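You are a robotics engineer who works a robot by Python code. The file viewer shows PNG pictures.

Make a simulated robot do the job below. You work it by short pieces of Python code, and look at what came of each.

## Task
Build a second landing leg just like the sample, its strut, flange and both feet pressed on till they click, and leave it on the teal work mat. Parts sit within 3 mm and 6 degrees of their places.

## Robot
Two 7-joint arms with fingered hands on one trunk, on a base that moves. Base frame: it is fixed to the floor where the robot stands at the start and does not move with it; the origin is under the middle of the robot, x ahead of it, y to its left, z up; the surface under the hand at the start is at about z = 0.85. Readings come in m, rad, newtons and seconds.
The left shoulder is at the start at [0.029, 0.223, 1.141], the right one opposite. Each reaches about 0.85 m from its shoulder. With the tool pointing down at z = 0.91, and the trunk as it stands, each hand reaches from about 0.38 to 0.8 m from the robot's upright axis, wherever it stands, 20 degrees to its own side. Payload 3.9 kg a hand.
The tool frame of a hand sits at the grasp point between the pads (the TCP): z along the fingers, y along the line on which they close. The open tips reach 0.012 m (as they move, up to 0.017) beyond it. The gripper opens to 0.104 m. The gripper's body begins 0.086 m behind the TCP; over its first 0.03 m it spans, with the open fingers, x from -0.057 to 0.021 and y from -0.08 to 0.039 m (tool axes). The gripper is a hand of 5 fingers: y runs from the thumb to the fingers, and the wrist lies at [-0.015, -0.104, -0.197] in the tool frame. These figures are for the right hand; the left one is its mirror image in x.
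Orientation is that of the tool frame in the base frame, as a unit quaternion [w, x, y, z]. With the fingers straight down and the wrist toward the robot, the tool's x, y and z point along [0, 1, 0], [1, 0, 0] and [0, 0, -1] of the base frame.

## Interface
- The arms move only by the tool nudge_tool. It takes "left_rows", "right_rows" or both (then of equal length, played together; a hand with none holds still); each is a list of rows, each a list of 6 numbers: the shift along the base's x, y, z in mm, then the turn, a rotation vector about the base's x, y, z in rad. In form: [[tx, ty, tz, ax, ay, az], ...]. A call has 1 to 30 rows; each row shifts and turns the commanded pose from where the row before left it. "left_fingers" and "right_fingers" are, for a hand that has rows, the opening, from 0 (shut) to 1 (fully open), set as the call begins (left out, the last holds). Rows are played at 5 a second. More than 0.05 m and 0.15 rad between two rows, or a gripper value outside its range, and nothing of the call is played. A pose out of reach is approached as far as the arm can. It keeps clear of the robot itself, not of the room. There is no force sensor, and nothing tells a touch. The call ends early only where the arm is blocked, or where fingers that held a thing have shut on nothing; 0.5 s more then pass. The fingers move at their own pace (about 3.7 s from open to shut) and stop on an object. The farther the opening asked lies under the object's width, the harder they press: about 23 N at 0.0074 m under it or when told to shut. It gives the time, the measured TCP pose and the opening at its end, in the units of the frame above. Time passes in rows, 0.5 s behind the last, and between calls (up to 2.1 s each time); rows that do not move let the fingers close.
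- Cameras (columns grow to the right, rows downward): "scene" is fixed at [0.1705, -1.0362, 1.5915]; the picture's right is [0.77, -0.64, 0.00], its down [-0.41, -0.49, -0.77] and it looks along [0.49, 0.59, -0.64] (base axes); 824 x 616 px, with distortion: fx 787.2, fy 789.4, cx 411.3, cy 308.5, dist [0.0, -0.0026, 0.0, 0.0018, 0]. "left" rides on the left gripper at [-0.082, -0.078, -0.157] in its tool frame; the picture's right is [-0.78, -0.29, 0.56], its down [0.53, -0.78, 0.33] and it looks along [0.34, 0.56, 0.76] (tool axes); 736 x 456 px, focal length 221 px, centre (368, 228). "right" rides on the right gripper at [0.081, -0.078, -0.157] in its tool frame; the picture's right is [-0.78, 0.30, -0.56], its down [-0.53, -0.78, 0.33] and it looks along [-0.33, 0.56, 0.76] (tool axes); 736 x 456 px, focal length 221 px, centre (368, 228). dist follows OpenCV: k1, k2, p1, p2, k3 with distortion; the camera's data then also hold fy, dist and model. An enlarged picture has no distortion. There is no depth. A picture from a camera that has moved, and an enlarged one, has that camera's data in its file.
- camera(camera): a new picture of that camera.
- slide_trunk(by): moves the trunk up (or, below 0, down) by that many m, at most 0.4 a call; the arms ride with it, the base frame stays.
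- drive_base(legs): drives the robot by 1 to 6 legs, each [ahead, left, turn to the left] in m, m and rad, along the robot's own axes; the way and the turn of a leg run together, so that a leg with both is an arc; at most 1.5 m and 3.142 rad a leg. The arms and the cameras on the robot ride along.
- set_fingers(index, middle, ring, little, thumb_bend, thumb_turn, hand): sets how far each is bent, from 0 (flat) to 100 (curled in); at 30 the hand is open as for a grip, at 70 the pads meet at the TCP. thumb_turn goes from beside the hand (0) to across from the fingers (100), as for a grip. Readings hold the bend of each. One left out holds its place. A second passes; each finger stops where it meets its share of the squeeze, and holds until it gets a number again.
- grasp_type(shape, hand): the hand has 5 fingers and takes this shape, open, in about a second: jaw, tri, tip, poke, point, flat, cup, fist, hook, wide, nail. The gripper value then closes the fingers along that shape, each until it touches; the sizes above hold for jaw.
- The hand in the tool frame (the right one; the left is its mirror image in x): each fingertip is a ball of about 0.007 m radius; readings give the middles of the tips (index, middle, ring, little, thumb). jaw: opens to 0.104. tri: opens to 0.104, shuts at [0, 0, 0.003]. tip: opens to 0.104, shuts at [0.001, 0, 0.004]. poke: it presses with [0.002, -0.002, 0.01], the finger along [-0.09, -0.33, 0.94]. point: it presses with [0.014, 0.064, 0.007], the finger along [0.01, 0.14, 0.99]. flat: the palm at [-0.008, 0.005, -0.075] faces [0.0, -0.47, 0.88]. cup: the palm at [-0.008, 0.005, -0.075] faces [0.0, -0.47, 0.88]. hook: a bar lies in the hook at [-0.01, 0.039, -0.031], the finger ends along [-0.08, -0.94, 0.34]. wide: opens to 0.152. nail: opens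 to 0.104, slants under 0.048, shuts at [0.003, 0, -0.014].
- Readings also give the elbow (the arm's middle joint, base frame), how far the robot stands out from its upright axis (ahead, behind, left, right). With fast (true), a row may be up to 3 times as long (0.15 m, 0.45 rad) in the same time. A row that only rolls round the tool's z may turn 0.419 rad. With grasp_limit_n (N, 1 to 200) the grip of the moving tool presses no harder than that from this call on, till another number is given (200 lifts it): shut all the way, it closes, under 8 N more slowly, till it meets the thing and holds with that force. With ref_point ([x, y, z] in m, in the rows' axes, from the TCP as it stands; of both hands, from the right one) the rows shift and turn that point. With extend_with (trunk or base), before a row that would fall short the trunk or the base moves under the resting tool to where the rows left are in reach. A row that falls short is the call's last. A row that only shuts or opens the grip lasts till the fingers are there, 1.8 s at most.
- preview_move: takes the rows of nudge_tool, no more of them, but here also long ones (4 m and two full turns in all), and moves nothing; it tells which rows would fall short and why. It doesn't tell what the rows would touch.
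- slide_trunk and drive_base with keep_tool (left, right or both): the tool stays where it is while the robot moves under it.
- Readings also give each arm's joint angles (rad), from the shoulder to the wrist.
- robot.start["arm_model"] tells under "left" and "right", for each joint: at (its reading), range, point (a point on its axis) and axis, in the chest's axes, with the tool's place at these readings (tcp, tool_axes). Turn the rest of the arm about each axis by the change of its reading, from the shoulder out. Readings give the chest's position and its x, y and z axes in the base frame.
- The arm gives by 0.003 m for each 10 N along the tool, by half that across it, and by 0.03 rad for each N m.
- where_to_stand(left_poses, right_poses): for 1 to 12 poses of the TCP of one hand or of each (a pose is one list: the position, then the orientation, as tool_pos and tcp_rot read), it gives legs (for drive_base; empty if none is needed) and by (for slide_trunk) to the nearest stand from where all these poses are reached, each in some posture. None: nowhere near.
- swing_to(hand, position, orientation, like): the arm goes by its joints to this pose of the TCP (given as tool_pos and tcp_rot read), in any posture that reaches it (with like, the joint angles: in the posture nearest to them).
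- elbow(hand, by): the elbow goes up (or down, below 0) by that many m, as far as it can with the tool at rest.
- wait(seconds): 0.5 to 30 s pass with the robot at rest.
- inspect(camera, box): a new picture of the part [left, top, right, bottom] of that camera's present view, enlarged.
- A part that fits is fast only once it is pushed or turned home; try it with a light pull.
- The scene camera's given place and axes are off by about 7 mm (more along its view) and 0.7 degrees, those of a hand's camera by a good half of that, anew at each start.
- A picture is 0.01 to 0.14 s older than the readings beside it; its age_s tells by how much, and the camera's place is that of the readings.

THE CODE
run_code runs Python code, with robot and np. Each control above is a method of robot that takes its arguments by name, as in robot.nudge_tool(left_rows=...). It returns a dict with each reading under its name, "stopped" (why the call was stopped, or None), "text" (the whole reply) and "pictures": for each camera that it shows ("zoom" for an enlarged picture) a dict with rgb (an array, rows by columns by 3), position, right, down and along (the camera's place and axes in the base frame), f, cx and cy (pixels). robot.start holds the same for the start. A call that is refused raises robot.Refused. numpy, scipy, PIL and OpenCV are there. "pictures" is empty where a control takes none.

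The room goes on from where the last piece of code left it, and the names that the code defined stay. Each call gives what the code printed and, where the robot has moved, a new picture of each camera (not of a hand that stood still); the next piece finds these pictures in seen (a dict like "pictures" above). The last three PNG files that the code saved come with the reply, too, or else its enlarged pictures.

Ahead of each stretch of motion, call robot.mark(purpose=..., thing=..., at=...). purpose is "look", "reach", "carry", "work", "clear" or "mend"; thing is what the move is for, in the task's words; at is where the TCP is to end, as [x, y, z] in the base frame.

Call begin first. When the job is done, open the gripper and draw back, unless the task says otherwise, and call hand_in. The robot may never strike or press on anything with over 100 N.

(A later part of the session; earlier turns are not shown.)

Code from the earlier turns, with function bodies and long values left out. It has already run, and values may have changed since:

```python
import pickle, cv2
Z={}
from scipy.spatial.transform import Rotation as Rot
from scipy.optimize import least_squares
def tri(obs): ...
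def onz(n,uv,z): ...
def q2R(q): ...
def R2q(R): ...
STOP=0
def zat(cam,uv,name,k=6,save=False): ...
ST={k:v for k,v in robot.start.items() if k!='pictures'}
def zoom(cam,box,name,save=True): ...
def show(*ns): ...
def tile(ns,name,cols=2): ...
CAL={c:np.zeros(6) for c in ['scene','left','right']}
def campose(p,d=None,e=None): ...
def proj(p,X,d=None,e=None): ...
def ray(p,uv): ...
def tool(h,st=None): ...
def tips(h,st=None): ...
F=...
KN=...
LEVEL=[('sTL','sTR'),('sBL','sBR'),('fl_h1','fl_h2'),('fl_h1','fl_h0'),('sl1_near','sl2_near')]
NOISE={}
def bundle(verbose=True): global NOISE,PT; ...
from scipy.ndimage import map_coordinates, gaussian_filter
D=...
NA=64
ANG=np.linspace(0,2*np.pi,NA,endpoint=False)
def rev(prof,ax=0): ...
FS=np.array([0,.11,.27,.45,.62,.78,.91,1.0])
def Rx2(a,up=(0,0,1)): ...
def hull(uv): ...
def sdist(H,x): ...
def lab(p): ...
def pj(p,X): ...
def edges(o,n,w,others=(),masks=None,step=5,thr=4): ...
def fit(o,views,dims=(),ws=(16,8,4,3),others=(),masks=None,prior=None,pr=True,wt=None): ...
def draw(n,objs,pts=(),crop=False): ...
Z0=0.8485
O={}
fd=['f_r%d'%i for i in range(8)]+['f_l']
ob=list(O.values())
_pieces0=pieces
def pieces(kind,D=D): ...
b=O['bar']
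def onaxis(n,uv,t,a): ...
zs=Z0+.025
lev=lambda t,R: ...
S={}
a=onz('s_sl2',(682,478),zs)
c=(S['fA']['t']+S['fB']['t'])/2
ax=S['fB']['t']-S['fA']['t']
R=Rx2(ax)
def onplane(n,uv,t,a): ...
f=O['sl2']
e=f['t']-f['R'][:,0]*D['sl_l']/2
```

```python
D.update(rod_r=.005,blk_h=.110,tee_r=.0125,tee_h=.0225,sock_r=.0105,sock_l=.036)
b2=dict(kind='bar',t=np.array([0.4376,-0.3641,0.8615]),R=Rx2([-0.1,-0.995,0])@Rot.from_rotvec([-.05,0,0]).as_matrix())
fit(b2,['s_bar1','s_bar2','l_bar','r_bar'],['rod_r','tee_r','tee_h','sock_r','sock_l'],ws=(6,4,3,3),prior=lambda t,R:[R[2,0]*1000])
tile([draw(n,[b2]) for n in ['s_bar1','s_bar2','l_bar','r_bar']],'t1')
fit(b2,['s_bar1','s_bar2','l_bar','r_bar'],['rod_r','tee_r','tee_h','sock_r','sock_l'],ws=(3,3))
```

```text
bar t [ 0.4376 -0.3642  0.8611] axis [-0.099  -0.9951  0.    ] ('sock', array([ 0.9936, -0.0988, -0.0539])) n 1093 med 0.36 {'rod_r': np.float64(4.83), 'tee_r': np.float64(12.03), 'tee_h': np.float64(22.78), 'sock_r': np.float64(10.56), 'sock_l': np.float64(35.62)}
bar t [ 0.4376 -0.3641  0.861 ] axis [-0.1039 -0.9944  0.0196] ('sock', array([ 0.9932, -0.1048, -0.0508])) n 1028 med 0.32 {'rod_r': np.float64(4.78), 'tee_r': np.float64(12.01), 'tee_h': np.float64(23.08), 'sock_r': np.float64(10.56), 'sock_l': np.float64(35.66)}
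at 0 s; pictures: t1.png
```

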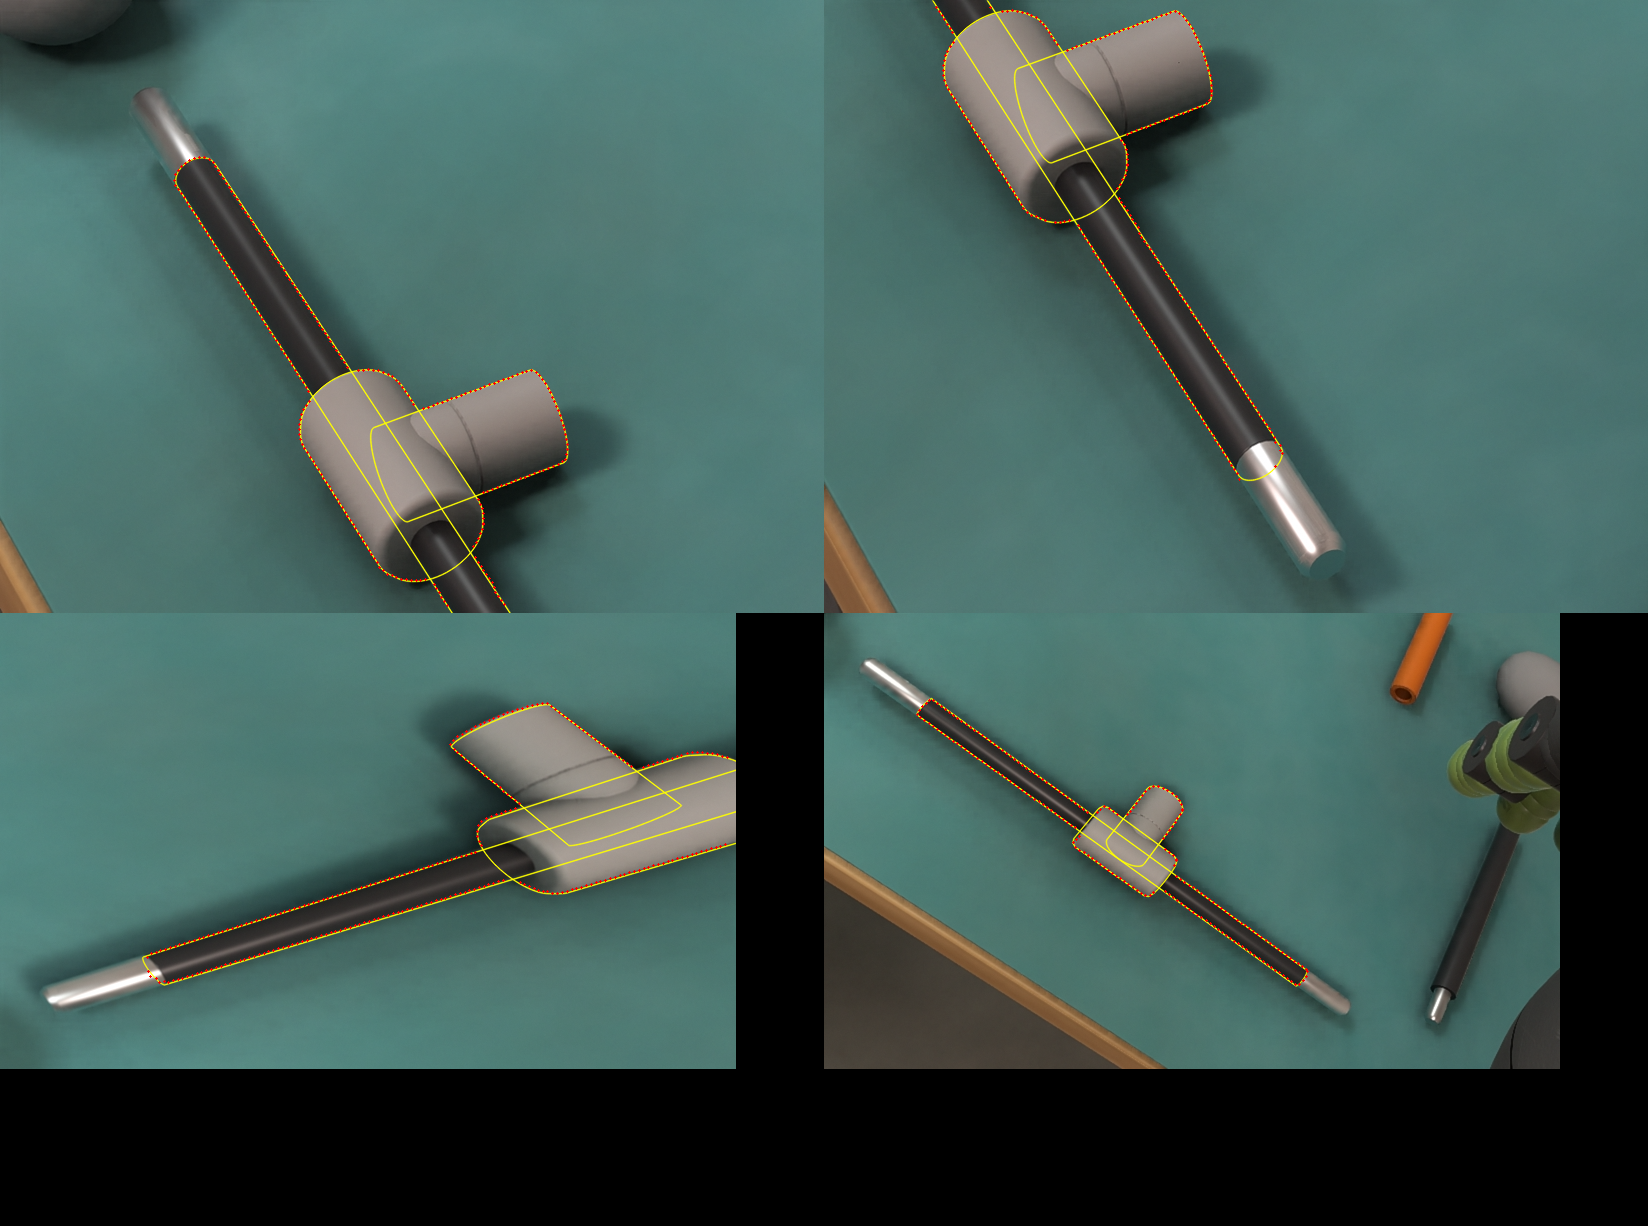

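```python
fit(b2,['s_bar1','s_bar2','l_bar','r_bar'],ws=(3,3),prior=lambda t,R:[R[2,0]*1000]);O['bar']=b2;D['tee_h']=.0228
for c in ['scene','left','right']:
    p=robot.start['pictures'][c];p['cam']=c;p['stop']=0;Z[c+'0']=p
print('leg foot',onz('scene0',(243,594),0),onz('right0',(185,252),0),onz('scene0',(92,290),0),onz('right0',(388,375),0))
for z in (0.2,0.3):
    print(z,[onz('right0',uv,z)[:2] for uv in [(50,273),(125,288),(157,330),(150,375),(100,425)]],[onz('left0',uv,z)[:2] for uv in [(481,440),(495,400),(530,381),(590,392)]],[onz('scene0',uv,z)[:2] for uv in [(20,520),(80,530),(122,570),(135,610)]])
AM=robot.start['arm_model']
def fk(h,q):
    m=AM[h];R=np.eye(3);t=np.zeros(3);pts=[]
    for i in range(7):
        p=np.array(m['point'][i]);a=np.array(m['axis'][i]);a=a/np.linalg.norm(a);pts.append(R@p+t)
        Ri=Rot.from_rotvec(a*(q[i]-m['at'][i])).as_matrix();t=t+R@(p-Ri@p);R=R@Ri
    return R@np.array(m['tcp'])+t,R@np.array(m['tool_axes']).T,np.array(pts)
def chest(st=None,base=None):
    st=st or ST;c=np.array(st['chest position']);A=np.array(st['chest axes']).T
    if base is not None:
        Rz=Rot.from_rotvec([0,0,base[2]]).as_matrix();c=Rz@c+[base[0],base[1],base[3] if len(base)>3 else 0];A=Rz@A
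    return c,A
def ik(h,p,R,q0,base=None):
    c,A=chest(None,base);rg=np.array(AM[h]['range'])
    def f(q):
        t,Rr,_=fk(h,q);return np.r_[(A@t+c-p)*100,Rot.from_matrix(A@Rr@R.T).as_rotvec()*20,(q-q0)*0.05]
    s=least_squares(f,np.clip(q0,rg[:,0]+.06,rg[:,1]-.06),bounds=(rg[:,0]+.05,rg[:,1]-.05))
    return s.x,np.linalg.norm(s.fun[:3])*10,A@fk(h,s.x)[2][3]+c
R0=np.array([[0,1,0],[1,0,0],[0,0,-1.]]).T
def ori(yaw=0,pitch=0,roll=0):
    # yaw about base z; pitch>0: fingers point forward; roll about tool y
    return Rot.from_euler('z',yaw,degrees=True).as_matrix()@Rot.from_euler('x',roll,degrees=True).as_matrix()@Rot.from_euler('y',-pitch,degrees=True).as_matrix()@R0
def glass(yaw):
    z=np.array([np.cos(np.radians(yaw)),np.sin(np.radians(yaw)),0]);x=np.array([0,0,1.]);return np.stack([x,np.cross(z,x),z],1)
KP={'right':[('strut',[.497,-.561,.865],ori(85.7)),('ins',[.506,-.371,.87],ori(84)),('fl',[.739,-.295,.955],glass(74.6)),('lay',[.65,-.33,.875],ori(85)),('sl2',[.65,-.461,.865],ori(90)),('on0',[.58,-.5,.87],ori(0,-12)),('on1',[.58,-.375,.87],ori(0,-12)),('foot1',[.455,-.16,.88],ori(-10)),('fon',[.58,-.5,.88],ori(0,-12))],
'left':[('stop',[.41,-.365,.868],ori(-6,15)),('sl1',[.57,-.176,.865],ori(-95.6)),('on0',[.58,-.14,.87],ori(0,12)),('on1',[.58,-.26,.87],ori(0,12)),('foot2',[.803,-.408,.88],ori(-34,15)),('fon',[.58,-.16,.88],ori(0,15))]}
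for base in [(0.08,-.33,0),(0.12,-.35,-0.0),(0.10,-.32,-0.1)]:
    print(base)
    for h in KP:
        q=np.array(ST[h+'_joint angles'])
        for n,p,R in KP[h]:
            q,e,el=ik(h,np.array(p),R,q,base);print(' ',h,n,q.round(2),round(e,1),el.round(2))
r=robot.where_to_stand(**{h+'_poses':[list(p)+R2q(R) for n,p,R in KP[h]] for h in KP});print(r['text'])
```

```text
bar t [ 0.4376 -0.3642  0.861 ] axis [-0.0988 -0.9951  0.    ] ('sock', array([ 0.9938, -0.0987, -0.051 ])) n 1091 med 0.42 {}
leg foot [ 0.4706 -0.0724  0.    ] [ 0.477 -0.066  0.   ] [0.612  1.1905 0.    ] [ 0.3417 -1.3722  0.    ]
0.2 [array([0.2268, 0.1269]), array([ 0.2608, -0.0447]), array([ 0.1827, -0.2026]), array([ 0.0674, -0.2696]), array([-0.0647, -0.242 ])] [array([0.155 , 0.2102]), array([0.2487, 0.0987]), array([ 0.2717, -0.0427]), array([ 0.2059, -0.1814])] [array([0.1488, 0.242 ]), array([0.2384, 0.1411]), array([ 0.27  , -0.0011]), array([ 0.2558, -0.0976])]
0.3 [array([0.2292, 0.0856]), array([ 0.2601, -0.0702]), array([ 0.1892, -0.2136]), array([ 0.0844, -0.2745]), array([-0.0355, -0.2493])] [array([0.1797, 0.1769]), array([0.2647, 0.0756]), array([ 0.2856, -0.0527]), array([ 0.2259, -0.1786])] [array([0.1503, 0.1498]), array([0.2335, 0.0562]), array([ 0.2628, -0.0757]), array([ 0.2496, -0.1653])]
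(0.08, -0.33, 0)
  right strut [ 0.57  0.69 -0.25  1.82  1.43 -1.72 -0.9 ] 0.0 [ 0.25 -0.76  0.93]
  right ins [ 0.72  0.3  -0.54  1.84  1.1  -1.67 -0.56] 0.0 [ 0.32 -0.64  0.9 ]
  right fl [ 0.61 -0.32  0.14  1.3   0.93 -0.73  0.37] 0.0 [ 0.29 -0.45  0.89]
  right lay [ 1.04  0.   -0.45  1.06  0.96 -1.61 -0.94] 0.0 [ 0.39 -0.55  0.97]
  right sl2 [ 1.01  0.22 -0.36  1.08  1.09 -1.74 -1.18] 0.0 [ 0.38 -0.62  0.97]
  right on0 [ 0.65  0.1  -0.21  1.84  0.14 -1.96  0.24] 0.0 [ 0.31 -0.58  0.88]
  right on1 [ 0.7  -0.11 -0.41  1.71 -0.02 -1.94  0.42] 0.0 [ 0.32 -0.51  0.89]
  right foot1 [ 1.27 -0.25 -1.49  1.6   0.58 -1.96  1.8 ] 0.0 [ 0.4  -0.45  1.03]
  right fon [ 1.25  0.74 -1.21  1.84  0.95 -1.5   1.01] 0.0 [ 0.35 -0.76  1.05]
  left stop [ 1.36  0.15 -1.82  2.3   0.34 -1.96  1.93] 0.0 [ 0.42 -0.08  1.05]
  left sl1 [ 0.98  0.61 -0.76  1.48  1.56 -1.54 -1.03] 0.0 [0.34 0.07 0.98]
  left on0 [ 0.39  0.3  -0.27  2.12  0.11 -1.53  0.38] 0.0 [ 0.23 -0.02  0.85]
  left on1 [ 0.48  0.06 -0.53  2.02 -0.17 -1.61  0.5 ] 0.0 [ 0.26 -0.1   0.85]
  left foot2 [ 1.21 -0.27 -0.31  0.53  0.4  -0.8  -0.29] 0.0 [ 0.4  -0.2   1.03]
  left fon [ 0.32 -0.17 -0.02  2.15 -0.15 -1.49 -0.07] 0.0 [ 0.21 -0.16  0.83]
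(0.12, -0.35, -0.0)
  right strut [ 0.47  0.73 -0.24  2.    1.44 -1.67 -0.8 ] 0.0 [ 0.26 -0.79  0.92]
  right ins [ 0.67  0.3  -0.59  1.98  1.06 -1.68 -0.45] 0.0 [ 0.34 -0.66  0.89]
  right fl [ 0.48 -0.35  0.05  1.47  0.85 -0.72  0.47] 0.0 [ 0.29 -0.46  0.87]
  right lay [ 0.96  0.03 -0.52  1.28  0.98 -1.62 -0.79] 0.0 [ 0.42 -0.57  0.95]
  right sl2 [ 0.91  0.26 -0.4   1.32  1.14 -1.75 -1.03] 0.0 [ 0.4  -0.65  0.94]
  right on0 [ 0.67  0.34 -0.48  1.99  0.41 -1.96  0.61] 0.0 [ 0.34 -0.67  0.9 ]
  right on1 [ 0.83  0.14 -0.78  1.83  0.35 -1.96  0.87] 0.0 [ 0.39 -0.6   0.92]
  right foot1 [ 1.35 -0.34 -1.59  1.61  0.72 -1.96  1.97] 0.0 [ 0.44 -0.45  1.06]
  right fon [ 1.36  0.78 -1.39  1.99  0.98 -1.47  1.2 ] 0.0 [ 0.39 -0.79  1.08]
  left stop [ 1.6   0.01 -2.04  2.43  0.55 -1.96  2.34] 0.0 [ 0.48 -0.14  1.12]
  left sl1 [ 1.03  0.82 -0.95  1.66  1.72 -1.38 -0.99] 0.0 [0.35 0.1  1.02]
  left on0 [ 0.32  0.5  -0.3   2.27  0.21 -1.53  0.53] 0.0 [0.24 0.02 0.86]
  left on1 [ 0.45  0.22 -0.6   2.19 -0.1  -1.68  0.62] 0.0 [ 0.28 -0.07  0.85]
  left foot2 [ 1.03 -0.11 -0.51  0.98  0.45 -0.97 -0.1 ] 0.0 [ 0.43 -0.17  0.97]
  left fon [ 0.24  0.1  -0.12  2.3  -0.01 -1.56  0.15] 0.0 [ 0.23 -0.1   0.82]
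(0.1, -0.32, -0.1)
  right strut [ 0.62  0.62 -0.32  1.8   1.41 -1.75 -0.93] 0.0 [ 0.25 -0.75  0.92]
  right ins [ 0.74  0.24 -0.59  1.83  1.1  -1.69 -0.58] 0.0 [ 0.31 -0.63  0.9 ]
  right fl [ 0.59 -0.35  0.04  1.3   0.95 -0.74  0.37] 0.0 [ 0.29 -0.45  0.88]
  right lay [ 1.05 -0.06 -0.52  1.06  0.99 -1.6  -0.94] 0.0 [ 0.39 -0.55  0.98]
  right sl2 [ 1.04  0.16 -0.43  1.06  1.11 -1.73 -1.19] 0.0 [ 0.38 -0.62  0.97]
  right on0 [ 0.65  0.03 -0.25  1.83  0.11 -1.96  0.19] 0.0 [ 0.3  -0.57  0.88]
  right on1 [ 0.68 -0.19 -0.45  1.71 -0.05 -1.94  0.37] 0.0 [ 0.31 -0.5   0.89]
  right foot1 [ 1.26 -0.32 -1.53  1.63  0.59 -1.96  1.8 ] 0.0 [ 0.4  -0.45  1.03]
  right fon [ 1.26  0.66 -1.23  1.83  0.95 -1.5   0.98] 0.0 [ 0.34 -0.76  1.05]
  left stop [ 1.6   0.03 -2.01  2.35  0.59 -1.96  2.34] 0.0 [ 0.48 -0.14  1.12]
  left sl1 [ 1.04  0.88 -0.97  1.68  1.72 -1.32 -0.94] 0.0 [0.36 0.12 1.03]
  left on0 [ 0.34  0.57 -0.35  2.27  0.18 -1.55  0.67] 0.0 [0.26 0.06 0.88]
  left on1 [ 0.5   0.27 -0.64  2.15 -0.1  -1.71  0.74] 0.0 [ 0.31 -0.04  0.86]
  left foot2 [ 1.07 -0.05 -0.54  0.93  0.45 -0.93 -0.02] 0.0 [ 0.43 -0.16  0.98]
  left fon [ 0.24  0.14 -0.14  2.29 -0.07 -1.57  0.26] 0.0 [ 0.23 -0.07  0.83]
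legs: [[0.15, -0.225, 0.0], [0.0, 0.0, -0.262]]
by: 0.0
at 0 s; pictures: scene
```

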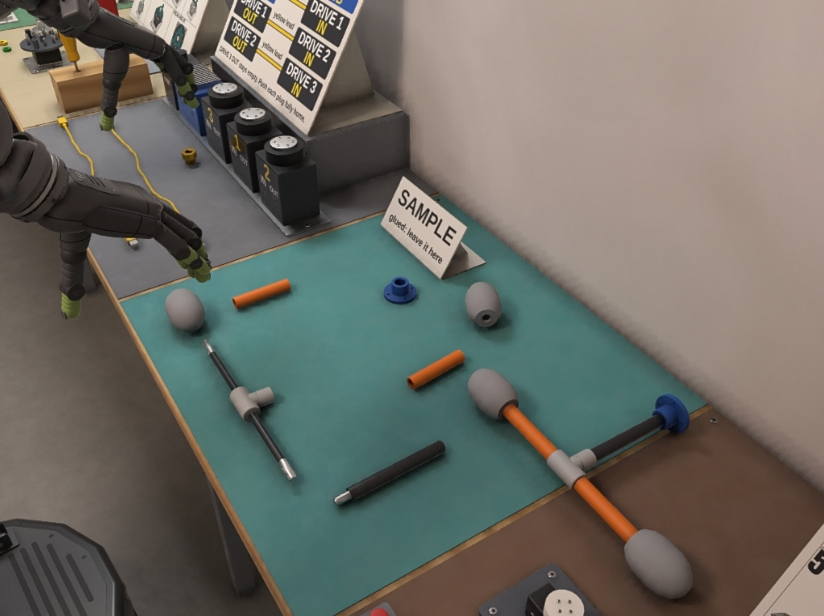

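```python
def row(p0,Ra,p1,Rb): return list((np.array(p1)-p0)*1000)+list(Rot.from_matrix(Rb@Ra.T).as_rotvec())
def shifted(p,R,base):
    Rz=Rot.from_rotvec([0,0,-base[2]]).as_matrix();return Rz@(np.array(p)-[base[0],base[1],base[3]]),Rz@R
KP['left'][0]=('tee',[.43,-.364,.878],ori(-5.7,26));KP['left'][4]=('foot2',[.803,-.408,.88],ori(-34,18))
for base in [(0.09,-.33,-0.1,0.08),(0.05,-.33,-0.1,0.08)]:
  for h in KP:
    p,R=tool(h);rows=[]
    for n,p1,R1 in KP[h]:
        p1,R1=shifted(p1,R1,base);rows.append(row(p,R,p1,R1));p,R=p1,R1
    r=robot.preview_move(**{h+'_rows':rows});print(base,h,r['text'])
```

```text
(0.09, -0.33, -0.1, 0.08) right every row is in reach
right fingertips at the last pose, as now bent (base frame): [[0.559, -0.107, 0.786], [0.562, -0.124, 0.785], [0.564, -0.141, 0.789], [0.568, -0.155, 0.807], [0.446, -0.124, 0.811]]
(0.09, -0.33, -0.1, 0.08) left left hand would fall short: row 3, 4, 5, 6 (row 3: joint 5, 7 at its end (1 is at the shoulder); short by 0.006 m and 0.279 rad; another posture of the arm reaches the last pose; with extend_with the robot looks for a place from which the rows are in reach)
left fingertips at the last pose, as now bent (base frame): [[0.526, 0.219, 0.814], [0.526, 0.236, 0.814], [0.524, 0.253, 0.818], [0.515, 0.267, 0.835], [0.413, 0.214, 0.785]]
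(0.05, -0.33, -0.1, 0.08) right right hand would fall short: row 4, 5 (row 4: the arm is stretched; short by 0.087 m and 1.571 rad; another posture of the arm reaches the last pose; with extend_with the robot looks for a place from which the rows are in reach)
right fingertips at the last pose, as now bent (base frame): [[0.599, -0.103, 0.786], [0.601, -0.12, 0.785], [0.604, -0.137, 0.789], [0.607, -0.151, 0.807], [0.486, -0.12, 0.811]]
(0.05, -0.33, -0.1, 0.08) left left hand would fall short: row 3, 4, 5 (row 3: joint 3 at its end (1 is at the shoulder); short by 0.021 m and 0.942 rad; another posture of the arm reaches the last pose; with extend_with the robot looks for a place from which the rows are in reach)
left fingertips at the last pose, as now bent (base frame): [[0.566, 0.223, 0.814], [0.566, 0.24, 0.814], [0.564, 0.257, 0.818], [0.555, 0.271, 0.835], [0.453, 0.218, 0.785]]
at 0 s; pictures: scene
```

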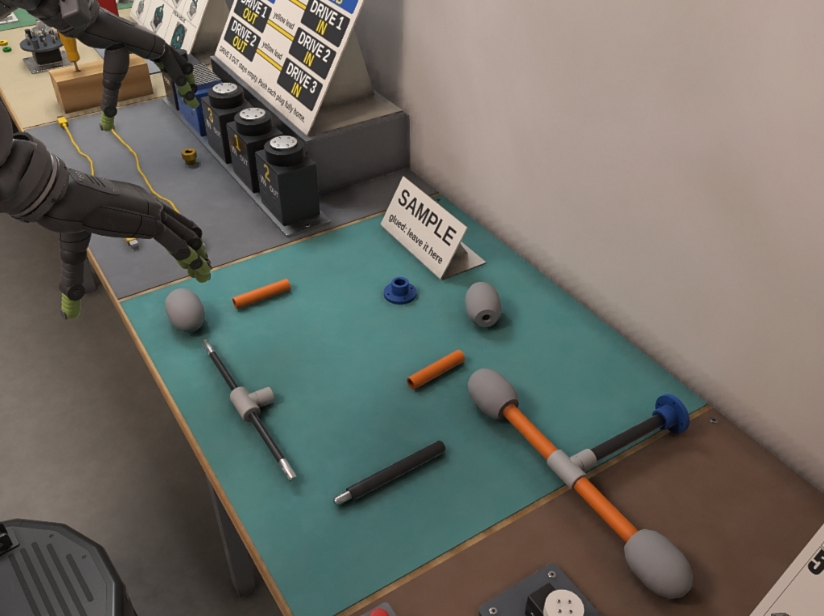

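```python
def swivels(h,p,R,base=None,n=10):
    rg=np.array(AM[h]['range']);out=[];rs=np.random.RandomState(0)
    for q3 in np.linspace(-2.3,1.0,n):
        q0=np.array([0.7,0.5,q3,1.8,0.5,-1.5,0.5]);q,e,el=ik(h,np.array(p),R,q0,base)
        if e<1 and not any(np.linalg.norm(el-o[1])<0.03 for o in out): out.append((q,el))
    for q,el in out: print('   ',q.round(2),el.round(2))
for base in [(0.09,-.33,-0.1,0.08),(0.0,-.35,-0.1,0.08)]:
    print(base);swivels('left',*KP['left'][0][1:],base)
seq=[([.45,-.34,1.0],ori(-5.7,20)),([.43,-.364,.878],ori(-5.7,26)),([.46,-.3,.98],ori(-10,15)),([.57,-.176,.95],ori(-95.6)),([.57,-.176,.865],ori(-95.6)),([.58,-.14,.87],ori(0,12)),([.58,-.26,.87],ori(0,12))]
for base in [(0.09,-.33,-0.1,0.08),(0.09,-.37,-0.05,0.08),(0.09,-.36,0,0.1),(0.0,-.35,-0.1,0.08)]:
    h='left';p,R=tool(h);rows=[]
    for p1,R1 in seq:
        p1,R1=shifted(p1,R1,base);rows.append(row(p,R,p1,R1));p,R=p1,R1
    r=robot.preview_move(**{h+'_rows':rows});print(base,h,r['text'].split('\n')[0])
```

```text
(0.09, -0.33, -0.1, 0.08)
    [ 0.76  0.32 -1.69  2.19 -0.47 -1.89  1.54] [ 0.35 -0.05  0.98]
    [ 0.55  0.33 -1.51  2.19 -0.61 -1.78  1.36] [ 0.3  -0.04  0.94]
    [ 0.44  0.32 -1.41  2.19 -0.67 -1.71  1.26] [ 0.27 -0.04  0.93]
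    [ 0.33  0.29 -1.31  2.19 -0.73 -1.63  1.17] [ 0.24 -0.04  0.91]
    [ 0.22  0.26 -1.21  2.19 -0.78 -1.55  1.09] [ 0.2  -0.05  0.9 ]
    [ 0.12  0.22 -1.12  2.19 -0.83 -1.47  1.01] [ 0.17 -0.06  0.9 ]
    [ 0.03  0.17 -1.04  2.19 -0.86 -1.39  0.94] [ 0.14 -0.07  0.9 ]
    [-0.05  0.12 -0.97  2.19 -0.89 -1.31  0.87] [ 0.12 -0.09  0.89]
(0.0, -0.35, -0.1, 0.08)
    [ 0.87  0.45 -1.57  2.08 -0.3  -1.63  1.56] [ 0.28 -0.03  1.01]
    [ 0.75  0.44 -1.45  2.08 -0.36 -1.59  1.45] [ 0.26 -0.03  0.99]
    [ 0.63  0.42 -1.32  2.08 -0.42 -1.55  1.33] [ 0.23 -0.03  0.96]
    [ 0.51  0.39 -1.2   2.08 -0.48 -1.5   1.22] [ 0.2  -0.04  0.94]
    [ 0.4   0.34 -1.08  2.08 -0.53 -1.44  1.11] [ 0.17 -0.05  0.93]
    [ 0.3   0.28 -0.98  2.08 -0.57 -1.37  1.01] [ 0.14 -0.07  0.91]
    [ 0.21  0.21 -0.88  2.08 -0.61 -1.31  0.91] [ 0.12 -0.08  0.9 ]
    [ 0.13  0.14 -0.8   2.08 -0.64 -1.24  0.81] [ 0.09 -0.1   0.9 ]
    [ 0.06  0.07 -0.72  2.08 -0.66 -1.18  0.72] [ 0.07 -0.12  0.89]
(0.09, -0.33, -0.1, 0.08) left every row is in reach
(0.09, -0.37, -0.05, 0.08) left left hand would fall short: row 3, 4 (row 3: joint 4 at its end (1 is at the shoulder); short by 0.027 m and 0.035 rad; another posture of the arm reaches the last pose; with extend_with the robot looks for a place from which the rows are in reach)
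(0.09, -0.36, 0, 0.1) left every row is in reach
(0.0, -0.35, -0.1, 0.08) left every row is in reach
at 0 s; pictures: scene
```

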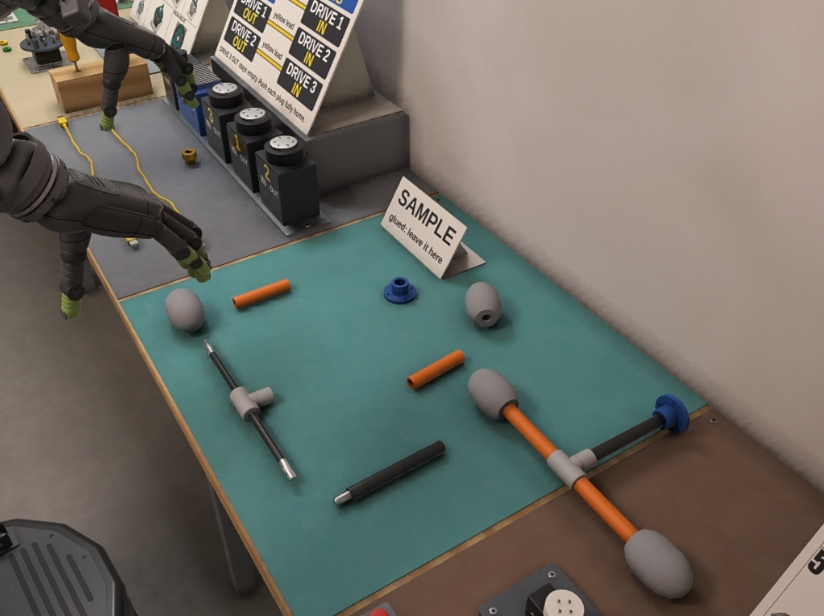

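```python
LOG=[]
def upd(r,pr=True):
    global ST,STOP
    ST={k:v for k,v in r.items() if k!='pictures'};STOP+=1;LOG.append(ST)
    if r.get('stopped'): print('STOPPED',r['stopped'])
    return r
robot.mark(purpose='reach',thing='parts of the landing leg on the teal mat',at=[0.38,-0.76,1.21])
r=upd(robot.slide_trunk(by=0.08));print(r['text'])
r=upd(robot.drive_base(legs=[[0.105,-0.322,-0.096]]));print(r['text'])
```

```text
t: 1.6
left_tool_pos: [0.5007, -0.0651, 1.2081]
left_tcp_rot: [-0.002, 0.706, 0.708, 0.0]
left_gripper_width: 0.1037
left_shape: jaw
left_bend: [30.0, 30.0, 30.0, 30.0, 30.0, 97.0]
left_fingertips: [[-0.0063, 0.0575, 0.0025], [0.0111, 0.0589, 0.0041], [0.0285, 0.0597, -0.0003], [0.0433, 0.0564, -0.0188], [0.0005, -0.059, 0.0024]]
left_joint angles: [1.543, -0.063, -0.897, 1.428, 0.696, -2.005, 1.038]
left_elbow: [0.3373, 0.1878, 1.2245]
right_tool_pos: [0.331, -0.4065, 1.2073]
right_tcp_rot: [0.001, 0.707, 0.707, 0.0]
right_gripper_width: 0.1037
right_shape: jaw
right_bend: [30.0, 30.0, 30.0, 30.0, 30.0, 97.0]
right_fingertips: [[0.0058, 0.0578, 0.0026], [-0.0104, 0.0596, 0.0052], [-0.0284, 0.0594, 0.0004], [-0.0429, 0.0575, -0.0184], [0.0006, -0.0586, 0.0016]]
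right_joint angles: [0.436, 1.443, 0.365, 2.135, 1.536, -1.754, 0.52]
right_elbow: [0.0441, -0.5488, 1.1988]
trunk travel left (down, up): [-0.339, 0.053]
robot x, y, heading: [0.0002, -0.0033, -0.004]
stands out: [0.576, 0.342, 0.282, 0.622]
chest position: [-0.0258, -0.0039, 1.224]
chest axes: [[0.9999, 0.0001, -0.0124], [0.0, 1.0, 0.0025], [0.0124, -0.0025, 0.9999]]
t: 4.8
left_tool_pos: [0.581, -0.4421, 1.2097]
left_tcp_rot: [-0.002, 0.74, 0.672, -0.001]
left_gripper_width: 0.1037
left_shape: jaw
left_bend: [30.0, 30.0, 30.0, 30.0, 30.0, 97.0]
left_fingertips: [[-0.0063, 0.0575, 0.0025], [0.0111, 0.0589, 0.0041], [0.0285, 0.0597, -0.0003], [0.0433, 0.0564, -0.0188], [0.0005, -0.059, 0.0024]]
left_joint angles: [1.545, -0.063, -0.897, 1.428, 0.698, -2.005, 1.038]
left_elbow: [0.4475, -0.1748, 1.2241]
right_tool_pos: [0.3815, -0.7639, 1.2072]
right_tcp_rot: [0.0, 0.74, 0.673, 0.0]
right_gripper_width: 0.1037
right_shape: jaw
right_bend: [30.0, 30.0, 30.0, 30.0, 30.0, 97.0]
right_fingertips: [[0.0058, 0.0578, 0.0026], [-0.0104, 0.0596, 0.0052], [-0.0284, 0.0594, 0.0004], [-0.0429, 0.0575, -0.0184], [0.0006, -0.0586, 0.0016]]
right_joint angles: [0.436, 1.447, 0.363, 2.131, 1.541, -1.754, 0.518]
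right_elbow: [0.0835, -0.877, 1.1998]
trunk travel left (down, up): [-0.339, 0.053]
robot x, y, heading: [0.0888, -0.3269, -0.098]
stands out: [0.576, 0.343, 0.282, 0.621]
chest position: [0.0653, -0.3277, 1.2246]
chest axes: [[0.9954, -0.0947, -0.0119], [0.0947, 0.9955, 0.0022], [0.0117, -0.0033, 0.9999]]
at 5 s; pictures: scene, right, left
```

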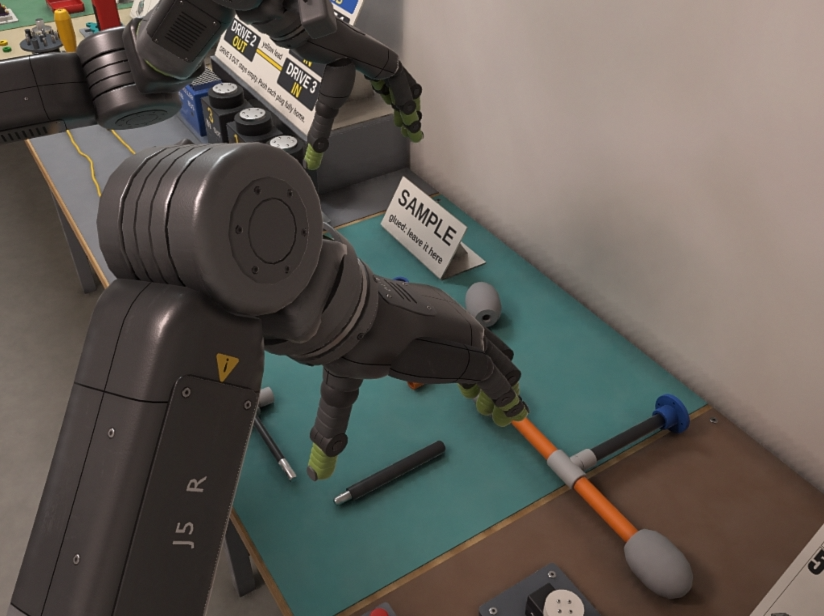

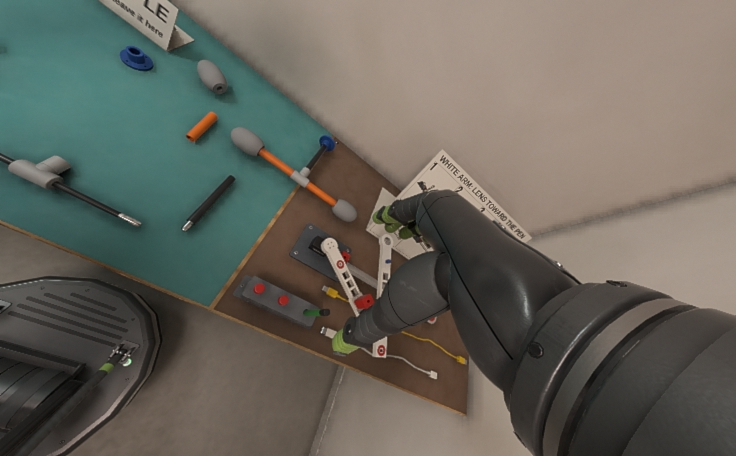

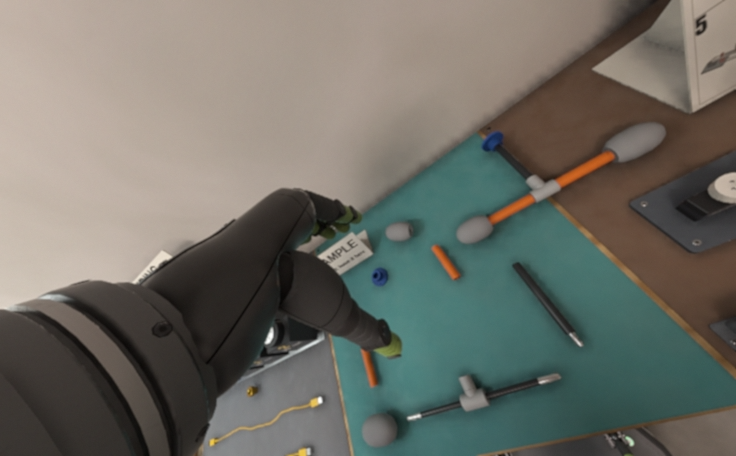

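```python
MNT={}
for h in ['left','right']:
    p,R=tool(h,robot.start);c=Z[h+'0'];campose(c);MNT[h]=(R.T@(c['position']-p),R.T@c['_R'])
    p,R=tool(h);c=seen[h];print(MNT[h][0],R.T@(c['position']-p),Rot.from_matrix((R@MNT[h][1]).T@np.stack([c['right'],c['down'],c['along']],1)).as_rotvec())
def camnow(cam,pose=None):
    if cam=='scene': return Z['scene0']
    p,R=pose or tool(cam);Rc=R@MNT[cam][1]
    return dict(cam=cam,stop=STOP,position=p+R@MNT[cam][0],right=Rc[:,0],down=Rc[:,1],along=Rc[:,2],f=221.3,cx=368,cy=228)
def look(cam,X,name,margin=1.25,save=False,kmax=6):
    uv=proj(camnow(cam),np.atleast_2d(X));W,H=(824,616) if cam=='scene' else (736,456)
    uv=np.clip(uv,0,[W,H]);lo,hi=uv.min(0),uv.max(0)
    k=max(1.05,min(kmax,W/((hi[0]-lo[0])*margin+1),H/((hi[1]-lo[1])*margin+1)))
    return zat(cam,(lo+hi)/2,name,k,save)
def opts(*os): return np.concatenate([P@o['R'].T+o['t'] for o in os for P in _pieces0(o['kind'])])
for c in ['left','right']:
    look(c,opts(O['bar']),c[0]+'2_bar',1.1);look(c,opts(O['strut']),c[0]+'2_strut');look(c,opts(O['flange'],O['foot2'],O['sl2']),c[0]+'2_fl',1.3);look(c,opts(S['fl']),c[0]+'2_sfl')
look('left',PT['tealFL'],'l2_corner');look('scene',tips('right')[4],'s2_rth');look('scene',tips('left'),'s2_lh')
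ob=list(O.values())+[S['fl']]
tile([draw(n,ob,PT.values()) for n in ['l2_bar','l2_strut','l2_fl','l2_sfl','l2_corner','r2_sfl']],'t1')
tile([draw(n,ob,PT.values()) for n in ['r2_bar','r2_strut','r2_fl']],'t2')
tile([draw(n,[],np.r_[tips('left'),tips('right')]) for n in ['s2_rth','s2_lh']],'t3')
```

```text
[-0.0818 -0.0779 -0.1576] [-0.0792 -0.0789 -0.1571] [-0.0002  0.0009 -0.0003]
[ 0.0804 -0.0775 -0.156 ] [ 0.0804 -0.078  -0.1559] [-0.0015 -0.0009 -0.0027]
at 5 s; pictures: t1.png, t2.png, t3.png
```

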